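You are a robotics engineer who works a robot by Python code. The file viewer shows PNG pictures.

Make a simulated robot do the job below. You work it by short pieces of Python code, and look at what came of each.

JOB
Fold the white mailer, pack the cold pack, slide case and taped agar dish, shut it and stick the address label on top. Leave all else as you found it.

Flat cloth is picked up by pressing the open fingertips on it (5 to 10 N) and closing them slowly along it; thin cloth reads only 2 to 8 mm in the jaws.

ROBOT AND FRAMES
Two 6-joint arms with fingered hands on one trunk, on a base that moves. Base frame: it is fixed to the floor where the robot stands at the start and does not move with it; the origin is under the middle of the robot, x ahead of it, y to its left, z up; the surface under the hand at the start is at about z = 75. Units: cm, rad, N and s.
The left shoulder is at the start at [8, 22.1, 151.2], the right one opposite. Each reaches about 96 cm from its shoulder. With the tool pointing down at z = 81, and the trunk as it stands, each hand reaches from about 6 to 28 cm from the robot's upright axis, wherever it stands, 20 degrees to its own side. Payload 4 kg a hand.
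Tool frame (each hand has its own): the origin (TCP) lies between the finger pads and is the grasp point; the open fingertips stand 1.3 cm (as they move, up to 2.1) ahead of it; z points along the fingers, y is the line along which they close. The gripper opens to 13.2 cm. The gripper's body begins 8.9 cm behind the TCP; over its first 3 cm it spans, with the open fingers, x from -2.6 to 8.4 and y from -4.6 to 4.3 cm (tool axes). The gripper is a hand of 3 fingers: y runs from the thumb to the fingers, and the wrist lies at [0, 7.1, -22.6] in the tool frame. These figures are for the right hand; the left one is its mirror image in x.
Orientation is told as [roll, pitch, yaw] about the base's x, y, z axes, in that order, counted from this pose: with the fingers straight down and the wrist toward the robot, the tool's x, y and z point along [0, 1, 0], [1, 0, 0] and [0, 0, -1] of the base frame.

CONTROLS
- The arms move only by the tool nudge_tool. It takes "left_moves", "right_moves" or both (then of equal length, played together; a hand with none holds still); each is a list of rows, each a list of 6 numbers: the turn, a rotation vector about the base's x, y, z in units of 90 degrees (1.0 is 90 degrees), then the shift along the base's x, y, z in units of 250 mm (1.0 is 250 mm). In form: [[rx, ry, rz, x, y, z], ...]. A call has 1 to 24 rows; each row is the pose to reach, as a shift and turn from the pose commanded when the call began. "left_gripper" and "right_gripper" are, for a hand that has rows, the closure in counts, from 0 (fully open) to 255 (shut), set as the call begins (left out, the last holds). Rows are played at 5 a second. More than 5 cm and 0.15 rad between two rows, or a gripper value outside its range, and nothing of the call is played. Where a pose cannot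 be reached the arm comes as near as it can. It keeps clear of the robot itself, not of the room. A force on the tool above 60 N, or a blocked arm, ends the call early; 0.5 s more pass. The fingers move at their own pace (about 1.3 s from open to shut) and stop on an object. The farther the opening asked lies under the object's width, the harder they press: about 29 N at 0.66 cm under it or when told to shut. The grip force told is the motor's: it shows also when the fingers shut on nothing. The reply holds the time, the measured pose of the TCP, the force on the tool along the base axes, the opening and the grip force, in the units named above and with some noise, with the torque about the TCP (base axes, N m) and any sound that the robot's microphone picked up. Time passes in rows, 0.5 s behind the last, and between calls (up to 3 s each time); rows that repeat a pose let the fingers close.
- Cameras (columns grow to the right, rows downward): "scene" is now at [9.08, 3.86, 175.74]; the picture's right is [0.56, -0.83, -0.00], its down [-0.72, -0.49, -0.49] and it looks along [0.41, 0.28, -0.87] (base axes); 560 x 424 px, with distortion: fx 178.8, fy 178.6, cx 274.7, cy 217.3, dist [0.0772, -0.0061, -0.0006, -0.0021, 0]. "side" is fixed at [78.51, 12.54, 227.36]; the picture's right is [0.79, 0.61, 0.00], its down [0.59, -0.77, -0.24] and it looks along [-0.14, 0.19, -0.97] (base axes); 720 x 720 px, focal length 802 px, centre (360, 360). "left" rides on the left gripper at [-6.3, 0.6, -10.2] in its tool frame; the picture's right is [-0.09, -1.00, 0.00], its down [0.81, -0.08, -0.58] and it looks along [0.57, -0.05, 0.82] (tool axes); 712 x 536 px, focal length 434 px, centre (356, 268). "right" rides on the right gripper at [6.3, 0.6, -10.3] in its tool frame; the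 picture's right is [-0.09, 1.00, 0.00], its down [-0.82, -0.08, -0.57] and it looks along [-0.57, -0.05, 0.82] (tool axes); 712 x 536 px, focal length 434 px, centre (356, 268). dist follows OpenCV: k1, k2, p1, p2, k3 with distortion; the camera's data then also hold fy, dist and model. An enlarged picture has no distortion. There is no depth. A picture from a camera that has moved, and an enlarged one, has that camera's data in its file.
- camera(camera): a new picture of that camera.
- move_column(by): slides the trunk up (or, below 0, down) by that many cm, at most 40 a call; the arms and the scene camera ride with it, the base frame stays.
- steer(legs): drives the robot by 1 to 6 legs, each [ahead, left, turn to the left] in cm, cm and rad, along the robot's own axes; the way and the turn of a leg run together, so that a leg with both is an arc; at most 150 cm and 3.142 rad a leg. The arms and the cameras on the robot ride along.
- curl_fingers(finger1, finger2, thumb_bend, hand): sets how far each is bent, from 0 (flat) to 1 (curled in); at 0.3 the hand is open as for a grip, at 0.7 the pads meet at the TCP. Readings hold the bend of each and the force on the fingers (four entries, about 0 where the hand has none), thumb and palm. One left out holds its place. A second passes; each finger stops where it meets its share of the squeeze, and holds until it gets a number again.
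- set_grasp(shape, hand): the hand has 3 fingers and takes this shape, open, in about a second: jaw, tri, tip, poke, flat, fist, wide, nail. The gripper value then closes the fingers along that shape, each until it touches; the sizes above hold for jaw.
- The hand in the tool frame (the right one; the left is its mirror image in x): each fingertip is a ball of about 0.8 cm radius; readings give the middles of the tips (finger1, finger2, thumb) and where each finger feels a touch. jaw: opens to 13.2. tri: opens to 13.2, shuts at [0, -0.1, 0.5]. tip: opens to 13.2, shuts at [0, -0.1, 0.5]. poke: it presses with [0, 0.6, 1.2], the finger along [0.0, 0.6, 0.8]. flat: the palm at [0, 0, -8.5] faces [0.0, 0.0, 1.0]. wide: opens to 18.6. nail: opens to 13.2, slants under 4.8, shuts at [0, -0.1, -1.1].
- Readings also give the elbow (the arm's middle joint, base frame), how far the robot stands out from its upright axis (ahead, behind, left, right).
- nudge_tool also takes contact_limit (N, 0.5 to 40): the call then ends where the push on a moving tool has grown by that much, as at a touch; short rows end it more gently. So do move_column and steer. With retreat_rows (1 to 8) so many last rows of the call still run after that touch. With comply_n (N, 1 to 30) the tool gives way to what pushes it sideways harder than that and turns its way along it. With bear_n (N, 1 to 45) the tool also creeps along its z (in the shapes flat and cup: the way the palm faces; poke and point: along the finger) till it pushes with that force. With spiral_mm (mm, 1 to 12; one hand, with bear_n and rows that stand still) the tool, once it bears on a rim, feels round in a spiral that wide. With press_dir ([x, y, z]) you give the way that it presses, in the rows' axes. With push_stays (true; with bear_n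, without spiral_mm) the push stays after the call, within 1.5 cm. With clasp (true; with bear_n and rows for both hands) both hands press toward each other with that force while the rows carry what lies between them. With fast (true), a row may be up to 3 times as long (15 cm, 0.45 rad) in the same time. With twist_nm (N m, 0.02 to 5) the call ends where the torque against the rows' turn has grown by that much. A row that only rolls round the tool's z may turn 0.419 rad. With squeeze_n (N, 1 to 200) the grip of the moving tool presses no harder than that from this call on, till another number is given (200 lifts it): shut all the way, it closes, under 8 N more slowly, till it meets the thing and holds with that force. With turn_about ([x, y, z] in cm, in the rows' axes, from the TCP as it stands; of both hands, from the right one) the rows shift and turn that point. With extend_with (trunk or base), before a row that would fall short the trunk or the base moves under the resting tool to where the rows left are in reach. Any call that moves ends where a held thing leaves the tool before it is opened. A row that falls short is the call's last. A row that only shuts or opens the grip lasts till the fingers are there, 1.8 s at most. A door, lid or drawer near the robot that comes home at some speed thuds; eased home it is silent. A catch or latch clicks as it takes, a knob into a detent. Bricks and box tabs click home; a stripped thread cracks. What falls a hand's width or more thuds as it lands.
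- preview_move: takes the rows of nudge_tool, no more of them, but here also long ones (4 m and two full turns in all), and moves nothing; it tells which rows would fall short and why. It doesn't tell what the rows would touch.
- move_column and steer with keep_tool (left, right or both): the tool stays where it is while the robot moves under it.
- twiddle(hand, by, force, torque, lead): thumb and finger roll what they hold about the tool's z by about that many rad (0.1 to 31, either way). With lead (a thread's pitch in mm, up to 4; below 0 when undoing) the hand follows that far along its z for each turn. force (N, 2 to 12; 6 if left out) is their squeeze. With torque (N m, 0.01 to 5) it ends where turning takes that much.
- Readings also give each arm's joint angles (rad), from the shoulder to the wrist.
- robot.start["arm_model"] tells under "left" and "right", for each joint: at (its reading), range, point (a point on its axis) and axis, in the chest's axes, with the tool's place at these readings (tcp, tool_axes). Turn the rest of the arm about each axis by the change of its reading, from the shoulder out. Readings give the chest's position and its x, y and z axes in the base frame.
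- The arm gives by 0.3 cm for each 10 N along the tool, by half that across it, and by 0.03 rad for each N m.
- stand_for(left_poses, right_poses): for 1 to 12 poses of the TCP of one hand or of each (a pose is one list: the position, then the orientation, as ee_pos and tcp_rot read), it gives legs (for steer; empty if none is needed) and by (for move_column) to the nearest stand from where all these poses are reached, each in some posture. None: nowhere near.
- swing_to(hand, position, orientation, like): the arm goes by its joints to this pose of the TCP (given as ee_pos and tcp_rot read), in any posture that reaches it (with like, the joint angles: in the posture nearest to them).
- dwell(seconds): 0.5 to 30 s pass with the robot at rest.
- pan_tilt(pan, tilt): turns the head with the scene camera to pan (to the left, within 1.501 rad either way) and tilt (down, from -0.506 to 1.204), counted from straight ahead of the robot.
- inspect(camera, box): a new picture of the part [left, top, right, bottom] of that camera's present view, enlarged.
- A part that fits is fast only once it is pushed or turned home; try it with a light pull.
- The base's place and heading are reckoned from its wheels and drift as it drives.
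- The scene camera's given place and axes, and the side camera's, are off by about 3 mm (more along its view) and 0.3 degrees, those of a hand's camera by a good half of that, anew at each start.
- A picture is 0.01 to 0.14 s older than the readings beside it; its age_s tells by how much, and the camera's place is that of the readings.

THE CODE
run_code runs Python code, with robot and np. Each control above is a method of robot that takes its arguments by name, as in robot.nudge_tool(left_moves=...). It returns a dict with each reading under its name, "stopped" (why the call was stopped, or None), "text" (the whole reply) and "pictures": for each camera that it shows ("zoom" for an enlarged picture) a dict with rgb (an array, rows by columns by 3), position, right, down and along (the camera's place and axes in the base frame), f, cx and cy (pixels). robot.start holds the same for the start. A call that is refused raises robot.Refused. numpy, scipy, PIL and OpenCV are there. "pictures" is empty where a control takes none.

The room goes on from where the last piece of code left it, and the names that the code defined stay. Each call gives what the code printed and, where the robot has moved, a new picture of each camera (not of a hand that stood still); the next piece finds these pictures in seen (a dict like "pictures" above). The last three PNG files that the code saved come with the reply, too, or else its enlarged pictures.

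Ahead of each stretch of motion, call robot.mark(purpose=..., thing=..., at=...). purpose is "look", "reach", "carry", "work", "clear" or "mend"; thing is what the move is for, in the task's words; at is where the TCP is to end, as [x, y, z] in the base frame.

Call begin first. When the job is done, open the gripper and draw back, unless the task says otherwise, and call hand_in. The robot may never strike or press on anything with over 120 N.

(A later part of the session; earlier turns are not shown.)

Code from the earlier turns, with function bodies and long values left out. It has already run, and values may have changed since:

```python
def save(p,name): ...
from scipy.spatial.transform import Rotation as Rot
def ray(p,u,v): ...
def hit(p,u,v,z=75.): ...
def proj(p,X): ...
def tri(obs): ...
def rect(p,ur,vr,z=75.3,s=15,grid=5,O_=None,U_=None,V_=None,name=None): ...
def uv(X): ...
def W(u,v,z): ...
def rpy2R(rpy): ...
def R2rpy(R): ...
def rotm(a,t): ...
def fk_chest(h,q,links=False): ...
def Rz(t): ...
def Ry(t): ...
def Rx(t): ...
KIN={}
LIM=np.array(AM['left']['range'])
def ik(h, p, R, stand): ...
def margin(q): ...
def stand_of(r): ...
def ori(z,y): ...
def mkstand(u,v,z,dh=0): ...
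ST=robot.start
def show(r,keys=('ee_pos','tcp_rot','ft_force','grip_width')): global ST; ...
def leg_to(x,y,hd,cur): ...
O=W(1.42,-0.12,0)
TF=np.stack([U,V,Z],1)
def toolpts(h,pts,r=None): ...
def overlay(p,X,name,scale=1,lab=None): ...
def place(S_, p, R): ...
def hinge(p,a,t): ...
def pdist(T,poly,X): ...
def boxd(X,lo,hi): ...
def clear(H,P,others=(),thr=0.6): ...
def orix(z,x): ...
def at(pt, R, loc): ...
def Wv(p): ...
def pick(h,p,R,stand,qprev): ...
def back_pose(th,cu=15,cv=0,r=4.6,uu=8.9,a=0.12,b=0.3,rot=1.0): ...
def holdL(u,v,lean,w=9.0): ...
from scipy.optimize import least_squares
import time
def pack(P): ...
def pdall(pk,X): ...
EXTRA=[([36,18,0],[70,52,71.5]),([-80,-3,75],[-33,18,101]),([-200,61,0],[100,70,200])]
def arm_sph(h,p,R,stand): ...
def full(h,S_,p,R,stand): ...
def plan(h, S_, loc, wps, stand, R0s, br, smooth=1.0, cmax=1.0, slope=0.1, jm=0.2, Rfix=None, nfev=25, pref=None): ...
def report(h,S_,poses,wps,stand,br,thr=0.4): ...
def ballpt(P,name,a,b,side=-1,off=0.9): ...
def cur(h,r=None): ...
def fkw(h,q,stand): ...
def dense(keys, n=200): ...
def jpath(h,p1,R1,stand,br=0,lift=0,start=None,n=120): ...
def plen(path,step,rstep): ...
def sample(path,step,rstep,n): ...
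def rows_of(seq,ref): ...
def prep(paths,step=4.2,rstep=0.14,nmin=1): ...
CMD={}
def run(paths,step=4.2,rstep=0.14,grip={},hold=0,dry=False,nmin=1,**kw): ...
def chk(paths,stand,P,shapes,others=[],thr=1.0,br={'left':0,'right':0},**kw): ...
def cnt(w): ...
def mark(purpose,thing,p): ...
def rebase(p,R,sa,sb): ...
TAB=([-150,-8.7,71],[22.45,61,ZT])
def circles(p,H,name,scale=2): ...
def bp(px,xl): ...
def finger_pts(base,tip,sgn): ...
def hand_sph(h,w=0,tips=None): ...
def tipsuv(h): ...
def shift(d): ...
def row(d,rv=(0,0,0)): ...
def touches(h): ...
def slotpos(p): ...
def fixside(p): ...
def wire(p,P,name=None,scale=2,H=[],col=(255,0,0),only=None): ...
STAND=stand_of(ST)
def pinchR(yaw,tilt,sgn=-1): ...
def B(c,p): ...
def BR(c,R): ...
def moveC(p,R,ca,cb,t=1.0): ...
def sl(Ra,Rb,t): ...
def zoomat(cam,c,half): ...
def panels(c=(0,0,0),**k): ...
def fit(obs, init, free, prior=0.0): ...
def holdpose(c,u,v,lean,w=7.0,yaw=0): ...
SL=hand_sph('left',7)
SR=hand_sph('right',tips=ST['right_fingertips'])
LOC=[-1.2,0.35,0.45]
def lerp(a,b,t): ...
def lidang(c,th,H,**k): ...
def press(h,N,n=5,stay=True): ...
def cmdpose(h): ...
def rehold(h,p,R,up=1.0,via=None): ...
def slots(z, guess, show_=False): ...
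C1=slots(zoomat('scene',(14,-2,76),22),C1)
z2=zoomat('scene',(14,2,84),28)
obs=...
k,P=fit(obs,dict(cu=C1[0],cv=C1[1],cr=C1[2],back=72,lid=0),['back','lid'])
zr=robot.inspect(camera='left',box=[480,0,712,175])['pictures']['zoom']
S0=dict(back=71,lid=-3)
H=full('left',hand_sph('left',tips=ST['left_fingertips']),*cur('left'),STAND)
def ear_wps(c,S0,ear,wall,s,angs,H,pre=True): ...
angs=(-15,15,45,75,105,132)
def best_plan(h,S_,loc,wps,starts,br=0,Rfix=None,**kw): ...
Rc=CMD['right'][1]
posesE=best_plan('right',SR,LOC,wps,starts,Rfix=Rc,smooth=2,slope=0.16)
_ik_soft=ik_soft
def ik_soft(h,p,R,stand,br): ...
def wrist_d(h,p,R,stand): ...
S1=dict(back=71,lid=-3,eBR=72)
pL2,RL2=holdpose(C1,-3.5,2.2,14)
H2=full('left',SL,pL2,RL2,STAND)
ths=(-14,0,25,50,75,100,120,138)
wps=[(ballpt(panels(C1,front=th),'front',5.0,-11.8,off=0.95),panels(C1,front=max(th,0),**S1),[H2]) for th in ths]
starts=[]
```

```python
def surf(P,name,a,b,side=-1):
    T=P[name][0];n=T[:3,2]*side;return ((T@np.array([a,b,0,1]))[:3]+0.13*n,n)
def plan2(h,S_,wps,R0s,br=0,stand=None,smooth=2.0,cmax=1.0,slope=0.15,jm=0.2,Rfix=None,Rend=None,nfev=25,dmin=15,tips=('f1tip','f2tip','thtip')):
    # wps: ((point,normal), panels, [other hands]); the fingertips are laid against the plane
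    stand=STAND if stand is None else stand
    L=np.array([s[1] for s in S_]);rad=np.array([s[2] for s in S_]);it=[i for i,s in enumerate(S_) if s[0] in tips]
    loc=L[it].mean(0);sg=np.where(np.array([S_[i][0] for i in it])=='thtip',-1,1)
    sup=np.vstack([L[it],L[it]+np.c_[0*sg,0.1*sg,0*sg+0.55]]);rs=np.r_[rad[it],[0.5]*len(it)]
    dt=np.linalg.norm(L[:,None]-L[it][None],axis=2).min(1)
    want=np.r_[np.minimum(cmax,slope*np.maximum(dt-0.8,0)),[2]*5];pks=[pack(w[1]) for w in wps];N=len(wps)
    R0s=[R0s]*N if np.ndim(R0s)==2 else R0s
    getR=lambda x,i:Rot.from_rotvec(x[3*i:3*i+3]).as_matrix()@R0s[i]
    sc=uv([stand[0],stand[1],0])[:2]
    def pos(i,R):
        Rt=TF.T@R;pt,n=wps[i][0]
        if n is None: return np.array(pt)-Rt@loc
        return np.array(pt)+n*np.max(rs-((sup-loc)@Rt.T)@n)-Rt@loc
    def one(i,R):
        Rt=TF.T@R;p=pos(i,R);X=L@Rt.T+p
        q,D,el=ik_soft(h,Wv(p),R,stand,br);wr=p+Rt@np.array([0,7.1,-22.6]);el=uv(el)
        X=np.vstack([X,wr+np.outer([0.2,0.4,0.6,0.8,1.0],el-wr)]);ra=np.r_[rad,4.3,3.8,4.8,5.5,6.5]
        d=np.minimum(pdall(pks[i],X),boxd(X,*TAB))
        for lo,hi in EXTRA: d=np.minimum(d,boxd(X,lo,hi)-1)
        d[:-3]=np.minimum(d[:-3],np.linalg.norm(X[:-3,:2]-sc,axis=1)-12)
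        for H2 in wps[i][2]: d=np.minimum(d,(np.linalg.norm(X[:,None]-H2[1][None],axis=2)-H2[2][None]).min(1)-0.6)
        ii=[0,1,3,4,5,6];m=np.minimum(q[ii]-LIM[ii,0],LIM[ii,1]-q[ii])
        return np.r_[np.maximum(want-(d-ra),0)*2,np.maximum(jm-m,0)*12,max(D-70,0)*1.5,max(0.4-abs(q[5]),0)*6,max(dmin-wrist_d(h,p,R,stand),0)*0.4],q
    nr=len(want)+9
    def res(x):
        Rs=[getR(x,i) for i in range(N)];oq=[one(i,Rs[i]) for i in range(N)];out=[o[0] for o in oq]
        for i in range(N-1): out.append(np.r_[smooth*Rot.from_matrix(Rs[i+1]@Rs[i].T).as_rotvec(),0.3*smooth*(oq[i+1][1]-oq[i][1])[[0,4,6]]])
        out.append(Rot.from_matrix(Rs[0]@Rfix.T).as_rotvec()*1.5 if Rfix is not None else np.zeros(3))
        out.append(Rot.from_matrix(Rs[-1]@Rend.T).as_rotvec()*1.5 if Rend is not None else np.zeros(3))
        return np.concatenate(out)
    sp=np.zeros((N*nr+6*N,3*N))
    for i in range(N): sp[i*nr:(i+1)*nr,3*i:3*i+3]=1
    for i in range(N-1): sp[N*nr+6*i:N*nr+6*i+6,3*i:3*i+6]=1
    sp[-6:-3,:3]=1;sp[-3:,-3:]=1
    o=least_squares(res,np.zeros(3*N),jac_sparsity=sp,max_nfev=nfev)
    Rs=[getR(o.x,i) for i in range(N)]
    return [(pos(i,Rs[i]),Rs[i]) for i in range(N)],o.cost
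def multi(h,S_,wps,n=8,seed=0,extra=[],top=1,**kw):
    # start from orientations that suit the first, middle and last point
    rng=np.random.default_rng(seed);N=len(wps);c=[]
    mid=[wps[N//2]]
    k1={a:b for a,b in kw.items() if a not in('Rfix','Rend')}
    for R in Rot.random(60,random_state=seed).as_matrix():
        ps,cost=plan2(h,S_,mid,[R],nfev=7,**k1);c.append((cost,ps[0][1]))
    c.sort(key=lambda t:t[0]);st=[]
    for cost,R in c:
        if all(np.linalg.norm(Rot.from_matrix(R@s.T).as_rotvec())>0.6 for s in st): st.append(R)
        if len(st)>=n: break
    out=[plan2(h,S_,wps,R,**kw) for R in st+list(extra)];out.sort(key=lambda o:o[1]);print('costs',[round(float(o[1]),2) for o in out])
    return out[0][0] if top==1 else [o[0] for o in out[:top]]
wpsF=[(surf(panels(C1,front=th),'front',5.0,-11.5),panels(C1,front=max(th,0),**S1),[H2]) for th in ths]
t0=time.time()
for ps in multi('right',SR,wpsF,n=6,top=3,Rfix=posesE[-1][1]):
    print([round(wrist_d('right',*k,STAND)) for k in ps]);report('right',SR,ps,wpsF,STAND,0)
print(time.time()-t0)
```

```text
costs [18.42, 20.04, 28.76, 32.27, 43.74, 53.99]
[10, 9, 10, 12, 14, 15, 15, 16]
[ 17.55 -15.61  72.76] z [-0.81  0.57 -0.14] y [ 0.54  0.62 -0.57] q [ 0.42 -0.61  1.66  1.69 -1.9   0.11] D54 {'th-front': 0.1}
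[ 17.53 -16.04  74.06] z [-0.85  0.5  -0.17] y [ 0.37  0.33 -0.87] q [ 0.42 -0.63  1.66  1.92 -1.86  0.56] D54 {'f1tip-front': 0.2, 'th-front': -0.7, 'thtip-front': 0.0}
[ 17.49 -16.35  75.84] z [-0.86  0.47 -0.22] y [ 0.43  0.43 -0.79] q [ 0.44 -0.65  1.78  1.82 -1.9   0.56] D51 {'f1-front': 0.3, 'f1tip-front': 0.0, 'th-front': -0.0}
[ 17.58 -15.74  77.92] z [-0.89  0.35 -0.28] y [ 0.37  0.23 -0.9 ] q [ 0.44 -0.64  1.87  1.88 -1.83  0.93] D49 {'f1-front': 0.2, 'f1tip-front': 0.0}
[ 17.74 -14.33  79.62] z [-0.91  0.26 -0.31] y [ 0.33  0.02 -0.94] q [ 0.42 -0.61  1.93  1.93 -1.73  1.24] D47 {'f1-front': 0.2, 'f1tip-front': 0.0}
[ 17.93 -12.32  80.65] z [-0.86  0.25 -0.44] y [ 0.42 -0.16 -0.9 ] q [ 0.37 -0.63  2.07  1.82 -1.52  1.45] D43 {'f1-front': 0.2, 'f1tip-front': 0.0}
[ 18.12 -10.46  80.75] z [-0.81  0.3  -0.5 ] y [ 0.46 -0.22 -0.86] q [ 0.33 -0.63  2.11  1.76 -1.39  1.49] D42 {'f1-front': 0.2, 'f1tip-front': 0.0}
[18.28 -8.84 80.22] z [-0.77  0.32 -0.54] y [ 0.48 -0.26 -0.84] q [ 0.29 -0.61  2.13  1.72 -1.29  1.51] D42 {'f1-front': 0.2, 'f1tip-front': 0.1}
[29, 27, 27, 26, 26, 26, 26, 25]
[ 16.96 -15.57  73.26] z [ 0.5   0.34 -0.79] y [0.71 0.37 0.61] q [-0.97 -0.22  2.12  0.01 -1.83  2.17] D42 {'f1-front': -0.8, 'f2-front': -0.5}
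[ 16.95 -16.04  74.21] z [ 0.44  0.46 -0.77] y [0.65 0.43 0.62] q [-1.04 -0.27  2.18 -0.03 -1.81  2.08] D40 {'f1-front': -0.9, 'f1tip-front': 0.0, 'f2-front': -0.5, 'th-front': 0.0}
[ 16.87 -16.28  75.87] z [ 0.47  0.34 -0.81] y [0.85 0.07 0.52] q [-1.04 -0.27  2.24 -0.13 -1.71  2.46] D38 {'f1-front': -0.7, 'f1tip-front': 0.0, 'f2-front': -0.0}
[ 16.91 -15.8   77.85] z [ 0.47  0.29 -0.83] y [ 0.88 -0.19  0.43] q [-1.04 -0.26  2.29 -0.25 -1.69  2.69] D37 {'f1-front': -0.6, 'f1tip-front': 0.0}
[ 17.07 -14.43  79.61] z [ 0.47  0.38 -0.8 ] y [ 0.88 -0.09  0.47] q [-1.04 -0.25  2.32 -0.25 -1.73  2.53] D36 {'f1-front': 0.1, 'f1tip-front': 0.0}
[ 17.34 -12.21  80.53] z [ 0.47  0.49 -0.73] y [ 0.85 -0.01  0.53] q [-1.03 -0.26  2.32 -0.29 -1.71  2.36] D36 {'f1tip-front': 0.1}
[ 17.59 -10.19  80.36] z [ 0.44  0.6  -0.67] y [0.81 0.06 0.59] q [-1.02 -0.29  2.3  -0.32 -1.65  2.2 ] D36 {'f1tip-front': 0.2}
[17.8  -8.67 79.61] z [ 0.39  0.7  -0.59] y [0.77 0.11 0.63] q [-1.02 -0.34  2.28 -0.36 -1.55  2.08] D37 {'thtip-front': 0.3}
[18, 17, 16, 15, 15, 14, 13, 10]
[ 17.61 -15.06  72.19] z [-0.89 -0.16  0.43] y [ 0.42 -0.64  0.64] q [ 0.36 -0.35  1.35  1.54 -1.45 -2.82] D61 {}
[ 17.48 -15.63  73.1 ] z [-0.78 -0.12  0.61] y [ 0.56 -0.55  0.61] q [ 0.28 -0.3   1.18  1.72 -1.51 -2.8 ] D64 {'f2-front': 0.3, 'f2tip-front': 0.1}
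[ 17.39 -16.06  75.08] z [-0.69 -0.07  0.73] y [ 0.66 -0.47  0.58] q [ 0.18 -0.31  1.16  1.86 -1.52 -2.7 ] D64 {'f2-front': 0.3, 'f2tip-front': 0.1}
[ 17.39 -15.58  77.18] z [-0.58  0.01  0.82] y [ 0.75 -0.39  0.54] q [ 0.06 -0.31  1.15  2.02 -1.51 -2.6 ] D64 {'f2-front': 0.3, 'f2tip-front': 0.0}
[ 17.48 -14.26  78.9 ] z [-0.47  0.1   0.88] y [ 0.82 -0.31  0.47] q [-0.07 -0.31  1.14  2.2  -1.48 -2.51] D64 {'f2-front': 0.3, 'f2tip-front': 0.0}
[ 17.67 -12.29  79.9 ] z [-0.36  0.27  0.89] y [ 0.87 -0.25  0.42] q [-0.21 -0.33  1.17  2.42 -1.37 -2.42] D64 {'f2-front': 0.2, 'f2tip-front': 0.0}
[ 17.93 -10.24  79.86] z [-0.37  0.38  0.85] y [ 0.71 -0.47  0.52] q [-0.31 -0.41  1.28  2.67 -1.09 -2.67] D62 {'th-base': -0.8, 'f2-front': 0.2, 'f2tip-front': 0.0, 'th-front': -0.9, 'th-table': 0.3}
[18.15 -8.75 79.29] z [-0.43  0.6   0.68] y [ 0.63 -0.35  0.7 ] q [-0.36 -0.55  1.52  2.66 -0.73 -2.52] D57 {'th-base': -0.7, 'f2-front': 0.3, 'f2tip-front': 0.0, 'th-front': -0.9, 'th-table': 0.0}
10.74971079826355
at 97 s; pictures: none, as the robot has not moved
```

```python
ST2=mkstand(12,-58,128,-0.05)
H2=full('left',SL,pL2,RL2,ST2);print(ik_soft('left',Wv(pL2),RL2,ST2,0)[:2])
wpsF=[(surf(panels(C1,front=th),'front',5.0,-11.5),panels(C1,front=max(th,0),**S1),[H2]) for th in ths]
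for ps in multi('right',SR,wpsF,n=6,top=2,stand=ST2,Rfix=posesE[-1][1]):
    print([round(wrist_d('right',*k,ST2)) for k in ps]);report('right',SR,ps,wpsF,ST2,0)
S2=dict(back=75,lid=-3,front=75,eBR=75,eFR=75)
def roll_wps(c,S0,sd,H,seq,r=22.0,vv=0.0):
    s=1 if sd=='R' else -1;wps=[]
    for o,i in seq:
        k=dict(S0);k['o'+sd]=o;k['i'+sd]=i
        for e in('eB','eF'): k[e+sd]=max(k[e+sd],min(o+5,90))
        if i>100: k['back']=k['front']=83
        pt=surf(panels(c,**k),'i'+sd,s*r,vv);k['o'+sd]=max(o,0);wps.append((pt,panels(c,**k),H))
    return wps
seqR=[(-8,0),(10,0),(35,3),(60,6),(88,10),(90,45),(90,85),(90,120),(90,150),(90,176)]
pL3,RL3=holdpose(C1,-4.5,0.5,14);H3=full('left',SL,pL3,RL3,ST2)
wpsR=roll_wps(C1,S2,'R',[H3],seqR)
for ps in multi('right',SR,wpsR,n=6,top=2,stand=ST2):
    print([round(wrist_d('right',*k,ST2)) for k in ps]);report('right',SR,ps,wpsR,ST2,0)
```

```text
(array([-0.24,  0.23,  0.  ,  1.64,  0.62, -1.52,  1.73]), np.float64(54.52086888272971))
costs [0.89, 3.27, 3.33, 6.67, 10.88, 19.98]
[16, 16, 16, 17, 18, 20, 21, 22]
[ 17.69 -15.33  72.1 ] z [-0.7   0.71 -0.06] y [-0.69 -0.69 -0.2 ] q [-0.43 -0.41  1.47 -2.66 -0.66  0.96] D58 {}
[ 17.61 -16.    73.12] z [-0.68  0.73  0.05] y [-0.73 -0.67 -0.12] q [-0.5  -0.41  1.43 -2.55 -0.77  1.01] D59 {'f2-front': 0.1, 'f2tip-front': 0.0}
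[ 17.57 -16.36  75.53] z [-0.66  0.74  0.08] y [-0.75 -0.66 -0.11] q [-0.53 -0.45  1.52 -2.46 -0.77  0.95] D57 {'f2tip-front': 0.0}
[ 17.66 -15.46  77.94] z [-0.64  0.76  0.11] y [-0.77 -0.64 -0.09] q [-0.54 -0.45  1.59 -2.38 -0.76  0.89] D56 {'f2tip-front': 0.0, 'thtip-front': 0.3}
[ 17.85 -13.84  79.5 ] z [-0.63  0.77  0.12] y [-0.78 -0.62 -0.09] q [-0.51 -0.44  1.63 -2.37 -0.71  0.86] D55 {'th-front': 0.3, 'thtip-front': 0.2}
[ 18.08 -11.79  80.2 ] z [-0.62  0.78  0.12] y [-0.79 -0.61 -0.09] q [-0.47 -0.41  1.63 -2.36 -0.68  0.84] D55 {'f1tip-front': 0.3, 'th-front': 0.3, 'thtip-front': 0.2}
[ 18.26 -10.15  80.13] z [-0.61  0.78  0.11] y [-0.79 -0.6  -0.09] q [-0.44 -0.37  1.6  -2.38 -0.65  0.85] D55 {'f1tip-front': 0.0, 'th-front': 0.4, 'thtip-front': 0.3}
[18.4  -8.9  79.77] z [-0.61  0.79  0.11] y [-0.8  -0.6  -0.09] q [-0.42 -0.34  1.57 -2.39 -0.64  0.86] D56 {'f1tip-front': 0.0}
[20, 20, 19, 19, 20, 21, 22, 23]
[ 17.43 -15.71  72.76] z [-0.49  0.85  0.18] y [ 0.28  0.35 -0.89] q [-0.26 -0.12  0.84  2.66 -1.75 -0.18] D69 {'th-front': 0.1}
[ 17.34 -16.2   73.72] z [-0.47  0.84  0.29] y [ 0.5   0.52 -0.7 ] q [-0.21 -0.09  0.81  2.45 -1.81 -0.48] D69 {'f1tip-front': 0.0, 'th-front': -0.0, 'thtip-front': 0.2}
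[ 17.3  -16.45  75.78] z [-0.44  0.86  0.24] y [ 0.54  0.47 -0.7 ] q [-0.23 -0.22  1.08  2.48 -1.62 -0.41] D65 {'f1tip-front': 0.0}
[ 17.35 -15.83  77.82] z [-0.42  0.89  0.18] y [ 0.58  0.41 -0.71] q [-0.25 -0.3   1.27  2.5  -1.46 -0.36] D62 {'f1tip-front': 0.1}
[ 17.51 -14.29  79.49] z [-0.38  0.91  0.13] y [ 0.61  0.35 -0.71] q [-0.26 -0.33  1.4   2.5  -1.3  -0.31] D60 {'f1tip-front': 0.2}
[ 17.75 -12.01  80.28] z [-0.35  0.93  0.07] y [ 0.64  0.29 -0.71] q [-0.26 -0.33  1.47  2.49 -1.18 -0.27] D58 {'f1tip-front': 0.3}
[ 17.93 -10.3   80.2 ] z [-0.31  0.95  0.01] y [ 0.68  0.23 -0.7 ] q [-0.27 -0.33  1.51  2.48 -1.07 -0.24] D57 {'f2tip-front': 0.2}
[18.05 -9.   79.8 ] z [-0.28  0.96 -0.05] y [ 0.7   0.17 -0.69] q [-0.28 -0.32  1.54  2.48 -0.96 -0.23] D57 {'f2-front': 0.3, 'f2tip-front': 0.2}
costs [20.39, 22.23, 23.17, 29.63, 30.38, 35.42]
[33, 35, 34, 34, 36, 37, 38, 41, 44, 44]
[35.12 -6.46 72.68] z [-0.3   0.58 -0.76] y [ 0.84 -0.21 -0.5 ] q [ 0.36 -0.12  1.68  1.31 -1.34  1.17] D54 {'th-iR': -0.8}
[35.53 -6.5  76.28] z [-0.41  0.57 -0.71] y [ 0.77 -0.21 -0.61] q [ 0.42 -0.1   1.71  1.41 -1.43  1.27] D53 {'f1-iR': 0.1, 'f1tip-iR': 0.3, 'th-iR': -0.8, 'thtip-iR': 0.0}
[34.1  -6.31 81.15] z [-0.26  0.5  -0.82] y [ 0.85 -0.28 -0.44] q [ 0.29 -0.1   1.96  1.14 -1.4   1.57] D46 {'th-iR': -0.8, 'thtip-iR': 0.0}
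[30.65 -5.88 84.96] z [-0.09  0.41 -0.91] y [ 0.9  -0.36 -0.25] q [ 0.08 -0.04  2.11  0.81 -1.43  1.89] D42 {'th-iR': -0.7, 'thtip-iR': 0.0}
[25.35 -5.24 86.97] z [-0.4   0.37 -0.84] y [ 0.79 -0.33 -0.51] q [ 0.1   0.    2.03  1.1  -1.38  1.97] D44 {'f2tip-iR': 0.1, 'th-iR': 0.1, 'thtip-iR': 0.1}
[22.39 -4.89 86.72] z [-0.28  0.33 -0.9 ] y [ 0.84 -0.38 -0.39] q [-0.05  0.03  2.05  0.88 -1.35  2.11] D44 {'f2tip-iR': 0.2}
[20.06 -4.59 84.58] z [-0.15  0.25 -0.95] y [ 0.85 -0.46 -0.26] q [-0.18  0.07  2.    0.66 -1.34  2.26] D45 {'f2tip-iR': 0.3}
[19.56 -4.47 81.83] z [-0.03  0.15 -0.99] y [ 0.82 -0.57 -0.11] q [-0.26  0.12  1.91  0.46 -1.36  2.42] D48 {'f1tip-iR': 0.2}
[20.1  -4.46 79.84] z [ 0.08 -0.01 -1.  ] y [ 0.74 -0.67  0.07] q [-0.3   0.2   1.79  0.3  -1.43  2.58] D51 {'f1-sR': 0.2, 'f1-iR': 0.1, 'f1tip-iR': 0.1, 'th-other': 0.1}
[22.21 -4.75 78.4 ] z [-0.62  0.06 -0.78] y [ 0.74 -0.27 -0.61] q [ 0.11  0.16  1.52  1.37 -1.53  1.82] D57 {'f2-eFR': -0.7, 'f1-eBR': -0.7, 'f1-oR': -0.8, 'f2-oR': -0.8, 'f1-iR': -0.9, 'f1tip-iR': 0.0, 'f2-iR': -0.7}
[60, 60, 53, 52, 50, 49, 49, 48, 48, 48]
[35.08 -5.82 72.65] z [-0.02 -0.8  -0.6 ] y [ 0.34 -0.57  0.75] q [ 0.01  0.69  0.68  0.22 -1.64  2.85] D70 {'f1-iR': -0.7, 'f2-iR': -0.8}
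[35.69 -5.87 75.43] z [-0.44 -0.75 -0.49] y [ 0.44 -0.66  0.61] q [ 0.19  0.7   0.65  0.61 -1.69  2.87] D70 {'f1-iR': -0.0, 'f2-iR': -0.7, 'f2tip-iR': 0.0}
[34.64 -5.82 80.55] z [-0.41 -0.53 -0.74] y [-0.2  -0.75  0.64] q [ 0.1   0.43  1.43  0.2  -1.8  -2.81] D59 {'f1-iR': -0.0, 'f2-iR': -0.7, 'f2tip-iR': 0.0}
[31.69 -5.5  84.45] z [-0.58 -0.46 -0.68] y [-0.03 -0.82  0.58] q [ 0.14  0.4   1.53  0.48 -1.8  -2.78] D57 {'f2-iR': 0.1, 'f2tip-iR': 0.0}
[26.14 -4.89 86.9 ] z [-0.5  -0.42 -0.76] y [-0.08 -0.85  0.52] q [-0.    0.4   1.66  0.36 -1.81 -2.69] D54 {'f2tip-iR': 0.0}
[22.62 -4.5  86.63] z [-0.41 -0.37 -0.83] y [-0.12 -0.88  0.46] q [-0.12  0.39  1.7   0.22 -1.77 -2.65] D53 {'f2tip-iR': 0.2}
[20.25 -4.26 84.3 ] z [-0.32 -0.33 -0.89] y [-0.15 -0.91  0.39] q [-0.22  0.37  1.69  0.09 -1.69 -2.64] D53 {'thtip-iR': 0.3}
[19.68 -4.22 81.9 ] z [-0.22 -0.28 -0.94] y [-0.19 -0.93  0.32] q [-0.28  0.33  1.68 -0.04 -1.61 -2.64] D53 {'f1tip-iR': 0.1, 'f2tip-other': 0.3}
[20.17 -4.28 79.87] z [-0.12 -0.26 -0.96] y [-0.2  -0.94  0.28] q [-0.32  0.32  1.65 -0.15 -1.57 -2.65] D54 {'f1tip-iR': 0.0}
[21.38 -4.43 78.41] z [-0.02 -0.25 -0.97] y [-0.22 -0.94  0.25] q [-0.35  0.31  1.62 -0.25 -1.55 -2.67] D55 {'f1-iR': 0.1, 'f1tip-iR': 0.0}
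at 97 s; pictures: none, as the robot has not moved
```

```python
from scipy.spatial import cKDTree
ROTS=Rot.random(9000,random_state=1);RM=ROTS.as_matrix();RQ=ROTS.as_quat()
def ikv(h,Pw,Rs,stand):
    k=KIN[h];sg=k['sg'];C=Rz(stand[2]);c0=np.array([stand[0],stand[1],stand[3]])
    Rc=C.T@Rs;w=(Pw-c0)@C+Rc@k['wt']-k['S']
    a1=np.arctan2(w[:,1],w[:,0]);d=np.hypot(w[:,0],w[:,1]);D=np.linalg.norm(w,axis=1)
    l1=np.hypot(k['E'][0],k['E'][2]);l2=np.hypot(k['F'][0],k['F'][2]);e1=np.arctan2(k['E'][0],-k['E'][2]);e2=np.arctan2(k['F'][0],-k['F'][2])
    b=np.arccos(np.clip((D*D-l1*l1-l2*l2)/(2*l1*l2),-1,0.99));q4=b+e1-e2
    q2=np.arctan2(d,-w[:,2])-np.arctan2(l2*np.sin(b),l1+l2*np.cos(b))-e1
    R3=Rot.from_euler('ZY',np.c_[a1,-(q2+q4)]).as_matrix();M=R3.transpose(0,2,1)@Rc@k['RT'].T
    bb=np.arccos(np.clip(M[:,2,2],-1,1));a=np.arctan2(M[:,1,2],M[:,0,2]);c=np.arctan2(M[:,2,1],-M[:,2,0])
    el=(k['S']+Rot.from_euler('ZY',np.c_[a1,-q2]).apply(k['E']))@C.T+c0
    return np.c_[sg*a1,q2,0*a1,q4,sg*a,-bb,sg*c],D,d,el
def dp(h,S_,wps,stand=None,q0=None,cmax=1.0,slope=0.15,jm=0.2,dmin=15,tips=('f1tip','f2tip','thtip'),wq=1.0,keep=450,**kw):
    stand=STAND if stand is None else stand
    L=np.array([s[1] for s in S_]);rad=np.array([s[2] for s in S_]);it=[i for i,s in enumerate(S_) if s[0] in tips]
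    loc=L[it].mean(0);sg=np.where(np.array([S_[i][0] for i in it])=='thtip',-1,1)
    sup=np.vstack([L[it],L[it]+np.c_[0*sg,0.1*sg,0*sg+0.55]]);rs=np.r_[rad[it],[0.5]*len(it)]
    dt=np.linalg.norm(L[:,None]-L[it][None],axis=2).min(1);want=np.r_[np.minimum(cmax,slope*np.maximum(dt-0.8,0)),[2]*5];ra=np.r_[rad,4.3,3.8,4.8,5.5,6.5]
    Rt=TF.T@RM;sc=uv([stand[0],stand[1],0])[:2];layers=[]
    for (pt,n),P,Hs in wps:
        p=np.array(pt)-Rt@loc
        if n is not None: p=p+n*np.max(rs-np.einsum('mij,sj,i->ms',Rt,sup-loc,n),axis=1)[:,None]
        q,D,d,el=ikv(h,O+p@TF.T,RM,stand);ii=[0,1,3,4,5,6];m=np.minimum(q[:,ii]-LIM[ii,0],LIM[ii,1]-q[:,ii])
        c=((np.maximum(jm-m,0)*12)**2).sum(1)+(np.maximum(D-70,0)*1.5)**2+(np.maximum(0.4-abs(q[:,5]),0)*6)**2+(np.maximum(dmin-d,0)*0.4)**2
        if n is not None: c=c+np.where(np.einsum('mij,j,i->m',Rt,np.array([0,0,-9.]),n)<-0.5,99,0)
        id_=np.where(c<8)[0]
        X=np.einsum('mij,sj->msi',Rt[id_],L)+p[id_,None];wr=p[id_]+Rt[id_]@np.array([0,7.1,-22.6]);e=(el[id_]-O)@TF
        X=np.concatenate([X,wr[:,None]+np.array([0.2,0.4,0.6,0.8,1.0])[None,:,None]*(e-wr)[:,None]],1);Xf=X.reshape(-1,3)
        dd=boxd(Xf,*TAB)
        for lo,hi in EXTRA: dd=np.minimum(dd,boxd(Xf,lo,hi)-1)
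        for H2_ in Hs: dd=np.minimum(dd,(np.linalg.norm(Xf[:,None]-H2_[1][None],axis=2)-H2_[2][None]).min(1)-0.6)
        pk=pack(P)
        for j in range(0,len(Xf),8000): dd[j:j+8000]=np.minimum(dd[j:j+8000],pdall(pk,Xf[j:j+8000]))
        dd=dd.reshape(len(id_),-1);dd[:,:-3]=np.minimum(dd[:,:-3],np.linalg.norm(X[:,:-3,:2]-sc,axis=2)-12)
        cc=c[id_]+((np.maximum(want-(dd-ra),0)*2)**2).sum(1);o=np.argsort(cc)[:keep];layers.append((id_[o],cc[o]*0.5,q[id_[o]]))
    acc=layers[0][1]+(0.4*wq*np.abs(layers[0][2]-q0).sum(1) if q0 is not None else 0);back=[]
    for a,b in zip(layers[:-1],layers[1:]):
        an=2*np.arccos(np.clip(np.abs(RQ[a[0]]@RQ[b[0]].T),0,1));dq=((a[2][:,None]-b[2][None])[...,[0,4,6]]**2).sum(-1)
        T=acc[:,None]+2*an**2+0.25*dq;j=T.argmin(0);back.append(j);acc=T.min(0)+b[1]
    j=acc.argmin();tot=acc[j];path=[j]
    for bk in back[::-1]: j=bk[j];path.append(j)
    path=path[::-1];R0s=[RM[l[0][j]] for l,j in zip(layers,path)]
    ps,cost=plan2(h,S_,wps,R0s,stand=stand,cmax=cmax,slope=slope,jm=jm,dmin=dmin,tips=tips,**kw);print('dp',round(float(tot),2),'refined',round(float(cost),2))
    return ps
t0=time.time()
qE=ik_soft('right',Wv(posesE[-1][0]),posesE[-1][1],ST2,0)[0]
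psF=dp('right',SR,wpsF,ST2,q0=qE);report('right',SR,psF,wpsF,ST2,0);print(time.time()-t0)
psR=dp('right',SR,wpsR,ST2,q0=qE);report('right',SR,psR,wpsR,ST2,0)
```

```text
dp 2.54 refined 0.0
[ 17.34 -15.55  71.91] z [-0.39  0.89  0.24] y [0.92 0.38 0.09] q [-0.15 -0.27  1.18  2.03 -1.23 -1.  ] D64 {}
[ 17.26 -16.2   73.02] z [-0.39  0.89  0.25] y [0.92 0.38 0.09] q [-0.16 -0.3   1.25  2.03 -1.21 -0.98] D63 {'f1-front': 0.1, 'f1tip-front': 0.0}
[ 17.22 -16.57  75.39] z [-0.38  0.89  0.25] y [0.92 0.37 0.09] q [-0.17 -0.35  1.37  2.02 -1.17 -0.93] D60 {'f1-front': 0.3, 'f1tip-front': 0.1}
[ 17.3  -15.77  77.71] z [-0.38  0.89  0.26] y [0.93 0.37 0.09] q [-0.17 -0.37  1.46  2.   -1.14 -0.87] D59 {'f1tip-front': 0.2}
[ 17.51 -13.96  79.39] z [-0.37  0.89  0.27] y [0.93 0.36 0.09] q [-0.16 -0.36  1.5   1.98 -1.12 -0.81] D58 {'f1tip-front': 0.4, 'f2tip-front': 0.3}
[ 17.68 -12.36  80.14] z [-0.36  0.89  0.27] y [0.93 0.35 0.09] q [-0.15 -0.33  1.5   1.96 -1.12 -0.78] D58 {'f2tip-front': 0.2}
[ 17.86 -10.77  80.26] z [-0.36  0.89  0.27] y [0.93 0.35 0.09] q [-0.14 -0.29  1.48  1.95 -1.12 -0.77] D58 {'f2-front': 0.3, 'f2tip-front': 0.1}
[18.03 -9.29 79.89] z [-0.36  0.89  0.27] y [0.93 0.34 0.09] q [-0.13 -0.25  1.44  1.95 -1.12 -0.77] D59 {'f2-front': 0.2, 'f2tip-front': 0.0}
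19.56173849105835
dp 4.76 refined 1.17
[35.44 -6.25 71.63] z [-0.92  0.29  0.26] y [ 0.01 -0.66  0.75] q [ 0.52  0.28  0.7   1.42 -1.27 -2.8 ] D70 {}
[35.95 -6.26 75.14] z [-0.92  0.21  0.34] y [ 0.1  -0.71  0.7 ] q [ 0.52  0.31  0.7   1.47 -1.38 -2.8 ] D70 {'f2-iR': 0.1, 'f2tip-iR': 0.1}
[34.84 -6.09 80.22] z [-0.98  0.12  0.13] y [-0.   -0.75  0.66] q [ 0.49  0.19  1.2   1.26 -1.4  -2.61] D64 {'f2tip-iR': 0.2}
[31.54 -5.67 84.36] z [-0.99  0.03 -0.1 ] y [-0.09 -0.79  0.61] q [ 0.39  0.15  1.51  1.06 -1.43 -2.49] D57 {'f2tip-iR': 0.2}
[25.92 -5.   86.65] z [-0.94 -0.04 -0.33] y [-0.16 -0.83  0.54] q [ 0.22  0.15  1.72  0.83 -1.44 -2.4 ] D53 {'f2tip-iR': 0.3}
[22.6  -4.6  86.29] z [-0.83 -0.09 -0.54] y [-0.21 -0.86  0.47] q [ 0.07  0.18  1.8   0.6  -1.47 -2.39] D51 {'thtip-iR': 0.3}
[20.43 -4.34 84.35] z [-0.68 -0.13 -0.72] y [-0.24 -0.89  0.39] q [-0.06  0.21  1.81  0.36 -1.48 -2.43] D50 {'f1tip-iR': 0.1, 'thtip-iR': 0.4}
[19.74 -4.26 81.98] z [-0.48 -0.16 -0.87] y [-0.26 -0.92  0.31] q [-0.18  0.23  1.78  0.13 -1.49 -2.5 ] D51 {'f1tip-iR': 0.0, 'f2tip-other': 0.3}
[20.19 -4.32 79.91] z [-0.25 -0.16 -0.96] y [-0.25 -0.94  0.22] q [-0.28  0.24  1.75 -0.09 -1.49 -2.57] D52 {'f1-iR': 0.4, 'f1tip-iR': 0.0}
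[21.38 -4.47 78.43] z [-0.01 -0.15 -0.99] y [-0.23 -0.96  0.15] q [-0.37  0.25  1.7  -0.3  -1.48 -2.64] D53 {'f1-iR': 0.1, 'f1tip-iR': 0.0}
at 97 s; pictures: none, as the robot has not moved
```

```python
def ear_wps(c,S0,ear,angs,Hs,r=14.7,b=10.2):
    wall='back' if ear[1]=='B' else 'front';s=1 if ear[2]=='R' else -1;sg=1 if wall=='back' else -1;wps=[]
    for a in angs:
        k=dict(S0);k[wall]=S0[wall]+(10*np.cos(np.radians(a)) if a>0 else 0);k[ear]=a
        pt=surf(panels(c,**k),ear,s*r,sg*b);k[ear]=max(a,0);wps.append((pt,panels(c,**k),Hs))
    return wps
wpsE=ear_wps(C1,S0,'eBR',(-14,15,45,75,105,135),[H])
Re=ori((-0.5,0.4,-0.75),(0.85,0.1,-0.45))
posesE,cost=plan2('right',SR,wpsE,[sl(Rc,Re,t) for t in np.linspace(0.1,0.9,6)],Rfix=Rc,Rend=Re);print(cost);report('right',SR,posesE,wpsE,STAND,0)
kk=[cur('right'),lerp(cur('right'),posesE[0],0.5)]+posesE;kk[1]=(kk[1][0]+[0,0.6,0],kk[1][1])
chk({'right':dense(kk[:3])},STAND,panels(C1,**S0),{'right':SR},[H],thr=0.6,step=1)
```

```text
0.5280791343646336
[29.02  5.53 77.84] z [-0.84 -0.31 -0.44] y [ 0.54 -0.53 -0.65] q [ 0.49  0.19  1.31  1.65 -1.81  2.19] D61 {}
[29.76  2.8  78.89] z [-0.81 -0.2  -0.55] y [ 0.57 -0.46 -0.68] q [ 0.53  0.06  1.58  1.61 -1.81  2.15] D56 {'f2-eBR': 0.3, 'f2tip-eBR': 0.0}
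[29.11  0.37 79.4 ] z [-0.77 -0.1  -0.63] y [ 0.62 -0.37 -0.69] q [ 0.54 -0.05  1.77  1.57 -1.81  2.06] D51 {'f2tip-eBR': 0.0}
[27.06 -1.1  80.05] z [-0.72 -0.01 -0.7 ] y [ 0.68 -0.26 -0.69] q [ 0.49 -0.15  1.92  1.52 -1.77  1.96] D47 {'f2tip-eBR': 0.2, 'th-eBR': 0.3, 'thtip-eBR': 0.2}
[24.88 -1.18 80.54] z [-0.66  0.09 -0.74] y [ 0.73 -0.15 -0.67] q [ 0.42 -0.21  2.03  1.46 -1.7   1.84] D44 {'th-eBR': 0.3, 'thtip-eBR': 0.2}
[22.79 -0.29 80.59] z [-0.61  0.19 -0.77] y [ 0.78 -0.05 -0.63] q [ 0.33 -0.24  2.08  1.39 -1.61  1.72] D43 {'f1tip-eBR': 0.1}
n 9 margin {'right': 0.2} maxdq {'right': 0.03} {}
at 97 s; pictures: none, as the robot has not moved
```

```python
mark('work','white mailer',posesE[-1][0])
r=run({'right':dense([cur('right')]+kk[1:])},step=1.6,hold=1);touches('right')
z2=zoomat('scene',(20,0,80),16);wire(z2,panels(C1,back=64,lid=-3,eBR=135),'a.png')
```

```text
t 101.8 stopped: None | base [53.54, -45.0, 1.01] chest [53.59, -45.19, 125.18]
  left uvz [10.93 -7.15 76.85] z [ 0.05  0.89 -0.46] y [-0.99  0.11  0.11] F [-9.63  3.06 30.4 ] w 6.98 g 0.0 ff [0.1, 17.9, 0.0, 0.1, 12.5, 0.0]
  right uvz [22.81 -0.3  80.63] z [-0.61  0.19 -0.77] y [ 0.78 -0.05 -0.63] F [ 1.27 -1.02  0.5 ] w 0.0 g 7.4 ff [0.0, 0.1, 0.0, 0.0, 0.0, 0.0]
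  >> right joints allow a turn about the tool's z of: [1.222, -0.524]
at 102 s; pictures: scene, right, left, side, a.png
```

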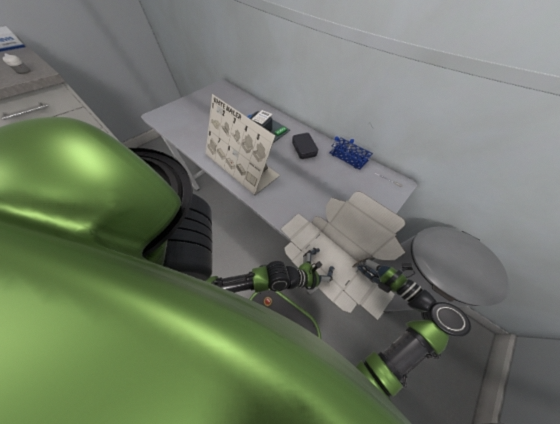

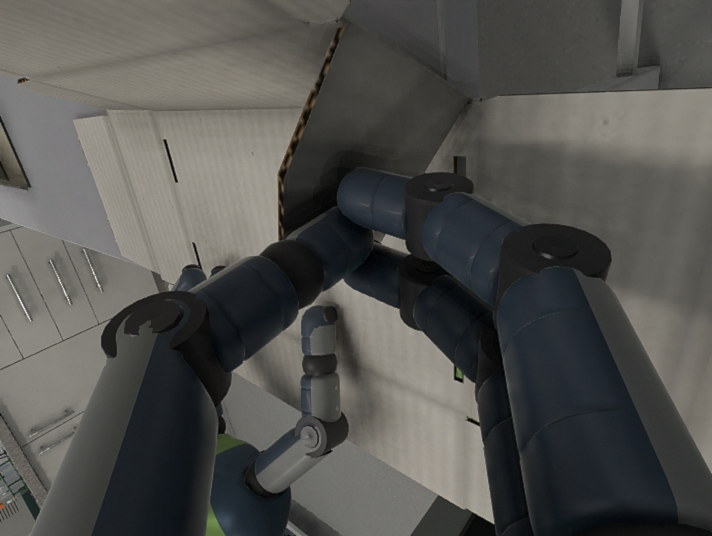

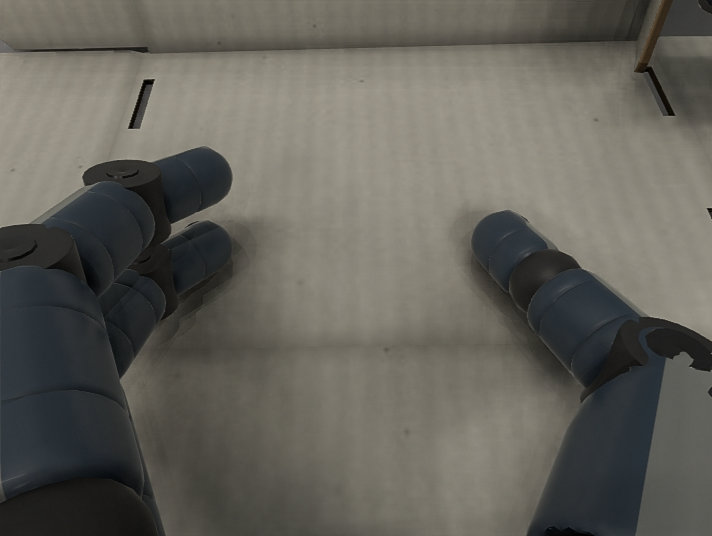

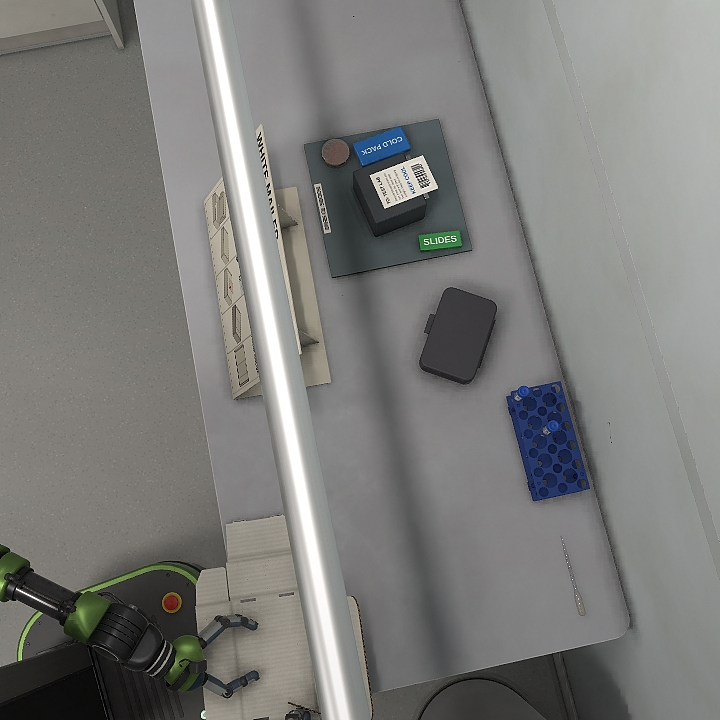

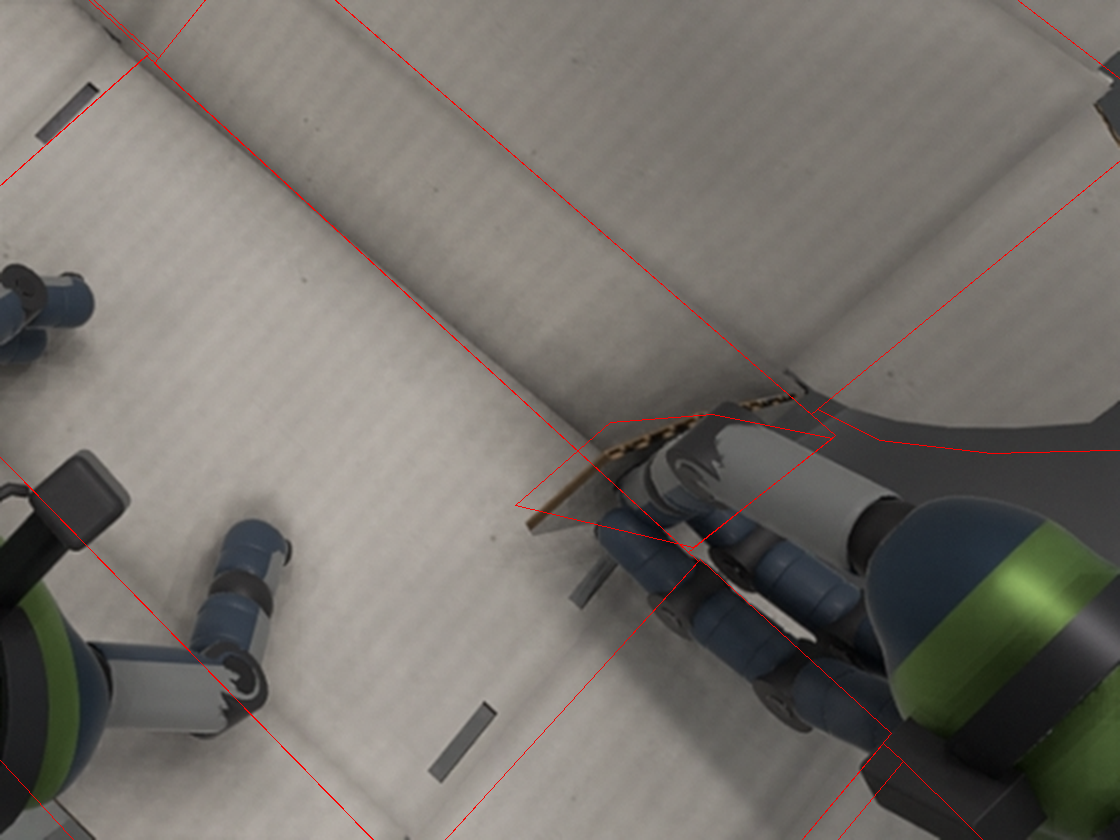

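```python
C1=slots(zoomat('scene',(14,-2,76),22),C1)
Rp=seen['right']
obs=[(z2,2,'eBR',16.7,11.4,604,455),(z2,2,'eBR',10.5,12.95,797,395),(z2,2,'eBR',16.7,7.4,530,526),(z2,2,'lid',9.7,26.1,1113,80),(Rp,1,'eBR',10.5,12.95,342,25),(Rp,1,'eBR',14.3,12.7,282,175)]
k,P=fit(obs,dict(cu=C1[0],cv=C1[1],cr=C1[2],back=70,lid=-3,eBR=125),['back','lid','eBR'])
wire(z2,P,'a.png');wire(Rp,P,'b.png',scale=1.5)
print(ST['text'])
```

```text
blank [12.76 -3.4  -3.41] n 3 res 0.05 [0.87 0.89 0.32 0.87]
{'cu': 12.76, 'cv': -3.4, 'cr': -3.41, 'back': 69.61, 'lid': -3.8, 'eBR': 117.05} res [0.1  0.1  0.05 0.02 0.24 0.3 ]
clock: 101.8
left_ee_pos: [74.13, -13.56, 76.85]
left_tcp_rot: [-1.095, -0.107, 2.323]
left_ft_force: [-5.3, 8.6, 30.4]
left_still pressing with: 30
left_moment: [0.49, 0.14, 0.16]
left_grip_width: 6.98
left_grip_force: 0.0
left_shape: jaw
left_bend: [0.49, 0.48, 0.48]
left_finger forces: [0.1, 17.9, 0.0, 0.1, 12.5, 0.0]
left_fingertips: [[-1.21, 4.28, 0.5], [1.19, 4.41, 0.46], [0.05, -4.39, 0.34]]
left_touch: [-, [1.63, 4.63, 1.4], [0.59, -4.83, 1.32]]
left_joint angles: [-0.784, -0.588, 0.0, 2.154, 0.412, -0.468, 1.347]
left_elbow: [22.2, -30.72, 92.14]
right_ee_pos: [87.6, -16.11, 80.63]
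right_tcp_rot: [0.156, 0.678, -0.774]
right_ft_force: [0.3, -1.6, 0.5]
right_moment: [-0.01, 0.01, 0.0]
right_grip_width: 0.0
right_grip_force: 7.4
right_shape: jaw
right_bend: [0.72, 0.72, 0.7]
right_finger forces: [0.0, 0.1, 0.0, 0.0, 0.0, 0.0]
right_fingertips: [[1.21, 0.52, 0.44], [-1.17, 0.29, 0.55], [-0.01, -0.31, 0.27]]
right_joint angles: [0.335, -0.244, 0.0, 2.089, 1.389, -1.618, 1.717]
right_elbow: [72.38, -53.63, 87.81]
right joints allow a turn about the tool's z of: [1.222, -0.524]
trunk travel left (down, up): [-50.4, 33.6]
robot x, y, heading: [53.54, -45.0, 1.01]
stands out: [47.5, 29.0, 42.5, 37.1]
chest position: [53.59, -45.19, 125.18]
chest axes: [[0.5309, 0.8474, 0.0008], [-0.8474, 0.5309, -0.001], [-0.0013, -0.0002, 1.0]]
head pan, tilt: [0.595, 1.054]
at 102 s; pictures: a.png, b.png
```

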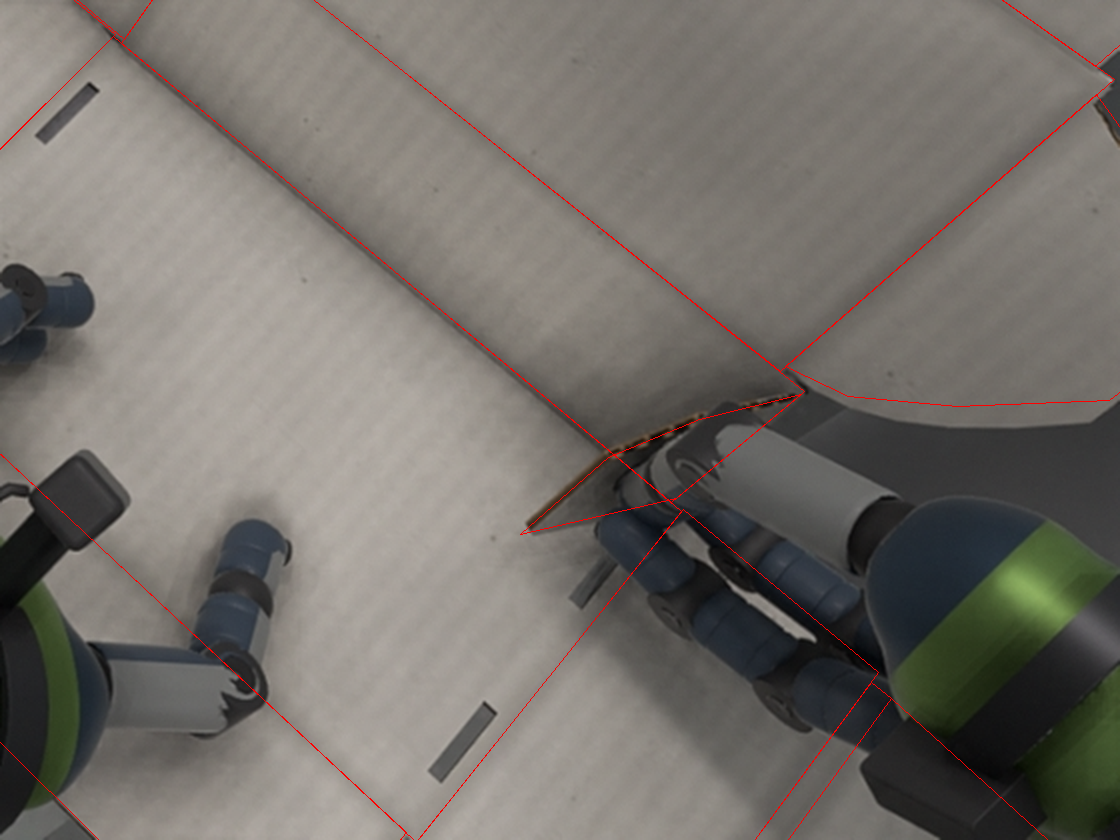

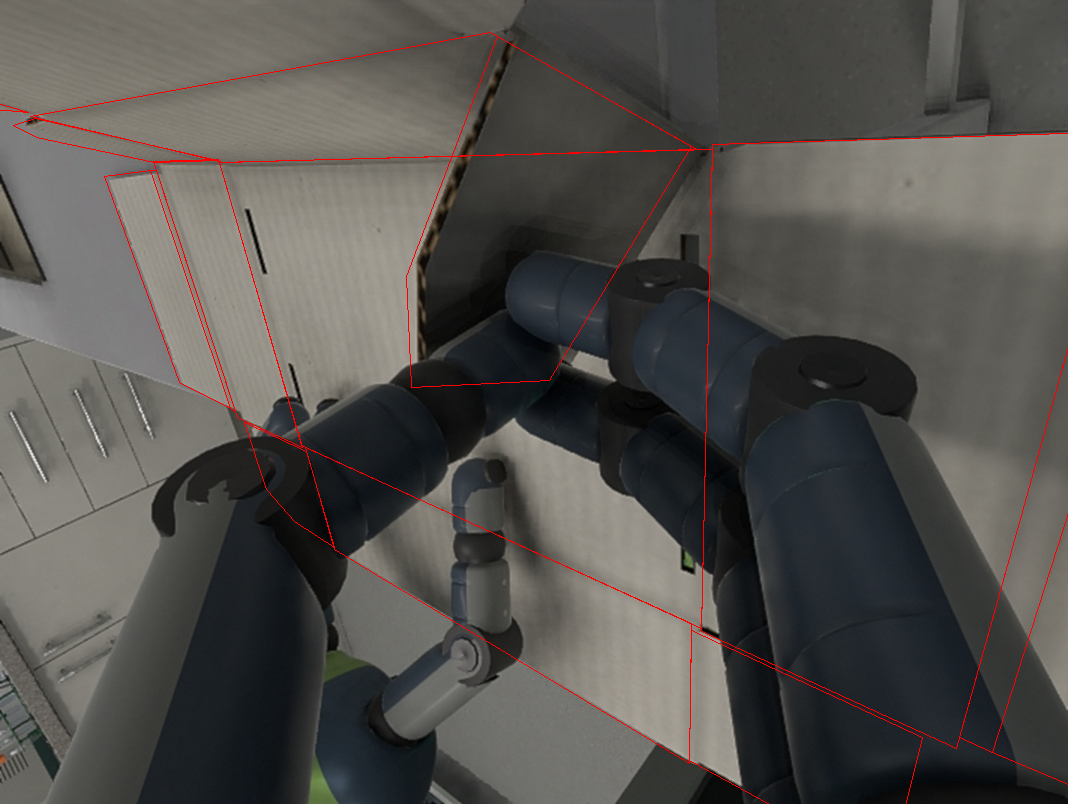

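```python
Cold=(13.55,-3.78,-6.49)
path=dense(kk,60)
for bk in (71,81):
  for i in range(0,60,3):
    P=panels(Cold,back=bk,lid=-3);P={n:P[n] for n in('dR','lid','oR','back')}
    c=clear(place(SR,*path[i]),P,thr=0.9)
    if c: print(bk,i,path[i][0],c)
```

```text
71 0 [22.09  6.5  79.26] {'f2-back': 0.8, 'f2tip-back': 0.7}
71 57 [23.29 -0.61 80.59] {'cam-dR': 0.8}
81 33 [29.21  0.57 79.34] {'th-dR': 0.8}
81 36 [28.75 -0.11 79.55] {'th-dR': 0.8}
81 57 [23.29 -0.61 80.59] {'cam-dR': 0.3}
at 102 s; pictures: none, as the robot has not moved
```

```python
z3=zoomat('scene',(28,5,87),16);I=wire(z3,P,None);I.save('a.png')
circles(z3,place(SR,*cur('right')),'b.png')
print(clear(place(SR,*cur('right')),P,thr=2))
T=P['dR'][0];cp=uv(toolpts('right',[[7,0.65,-11.2]])[0]);print(cp,(cp-T[:3,3])@T[:3,:3])
```

```text
{'f1-dR': 1.6, 'f1tip-dR': 1.8, 'cam-dR': -0.4, 'f1-lid': 1.4, 'f1tip-lid': 1.5, 'f1-back': 0.9, 'f1tip-back': 0.8}
[31.25  4.35 89.69] [16.67 21.53 -0.63]
at 102 s; pictures: a.png, b.png
```

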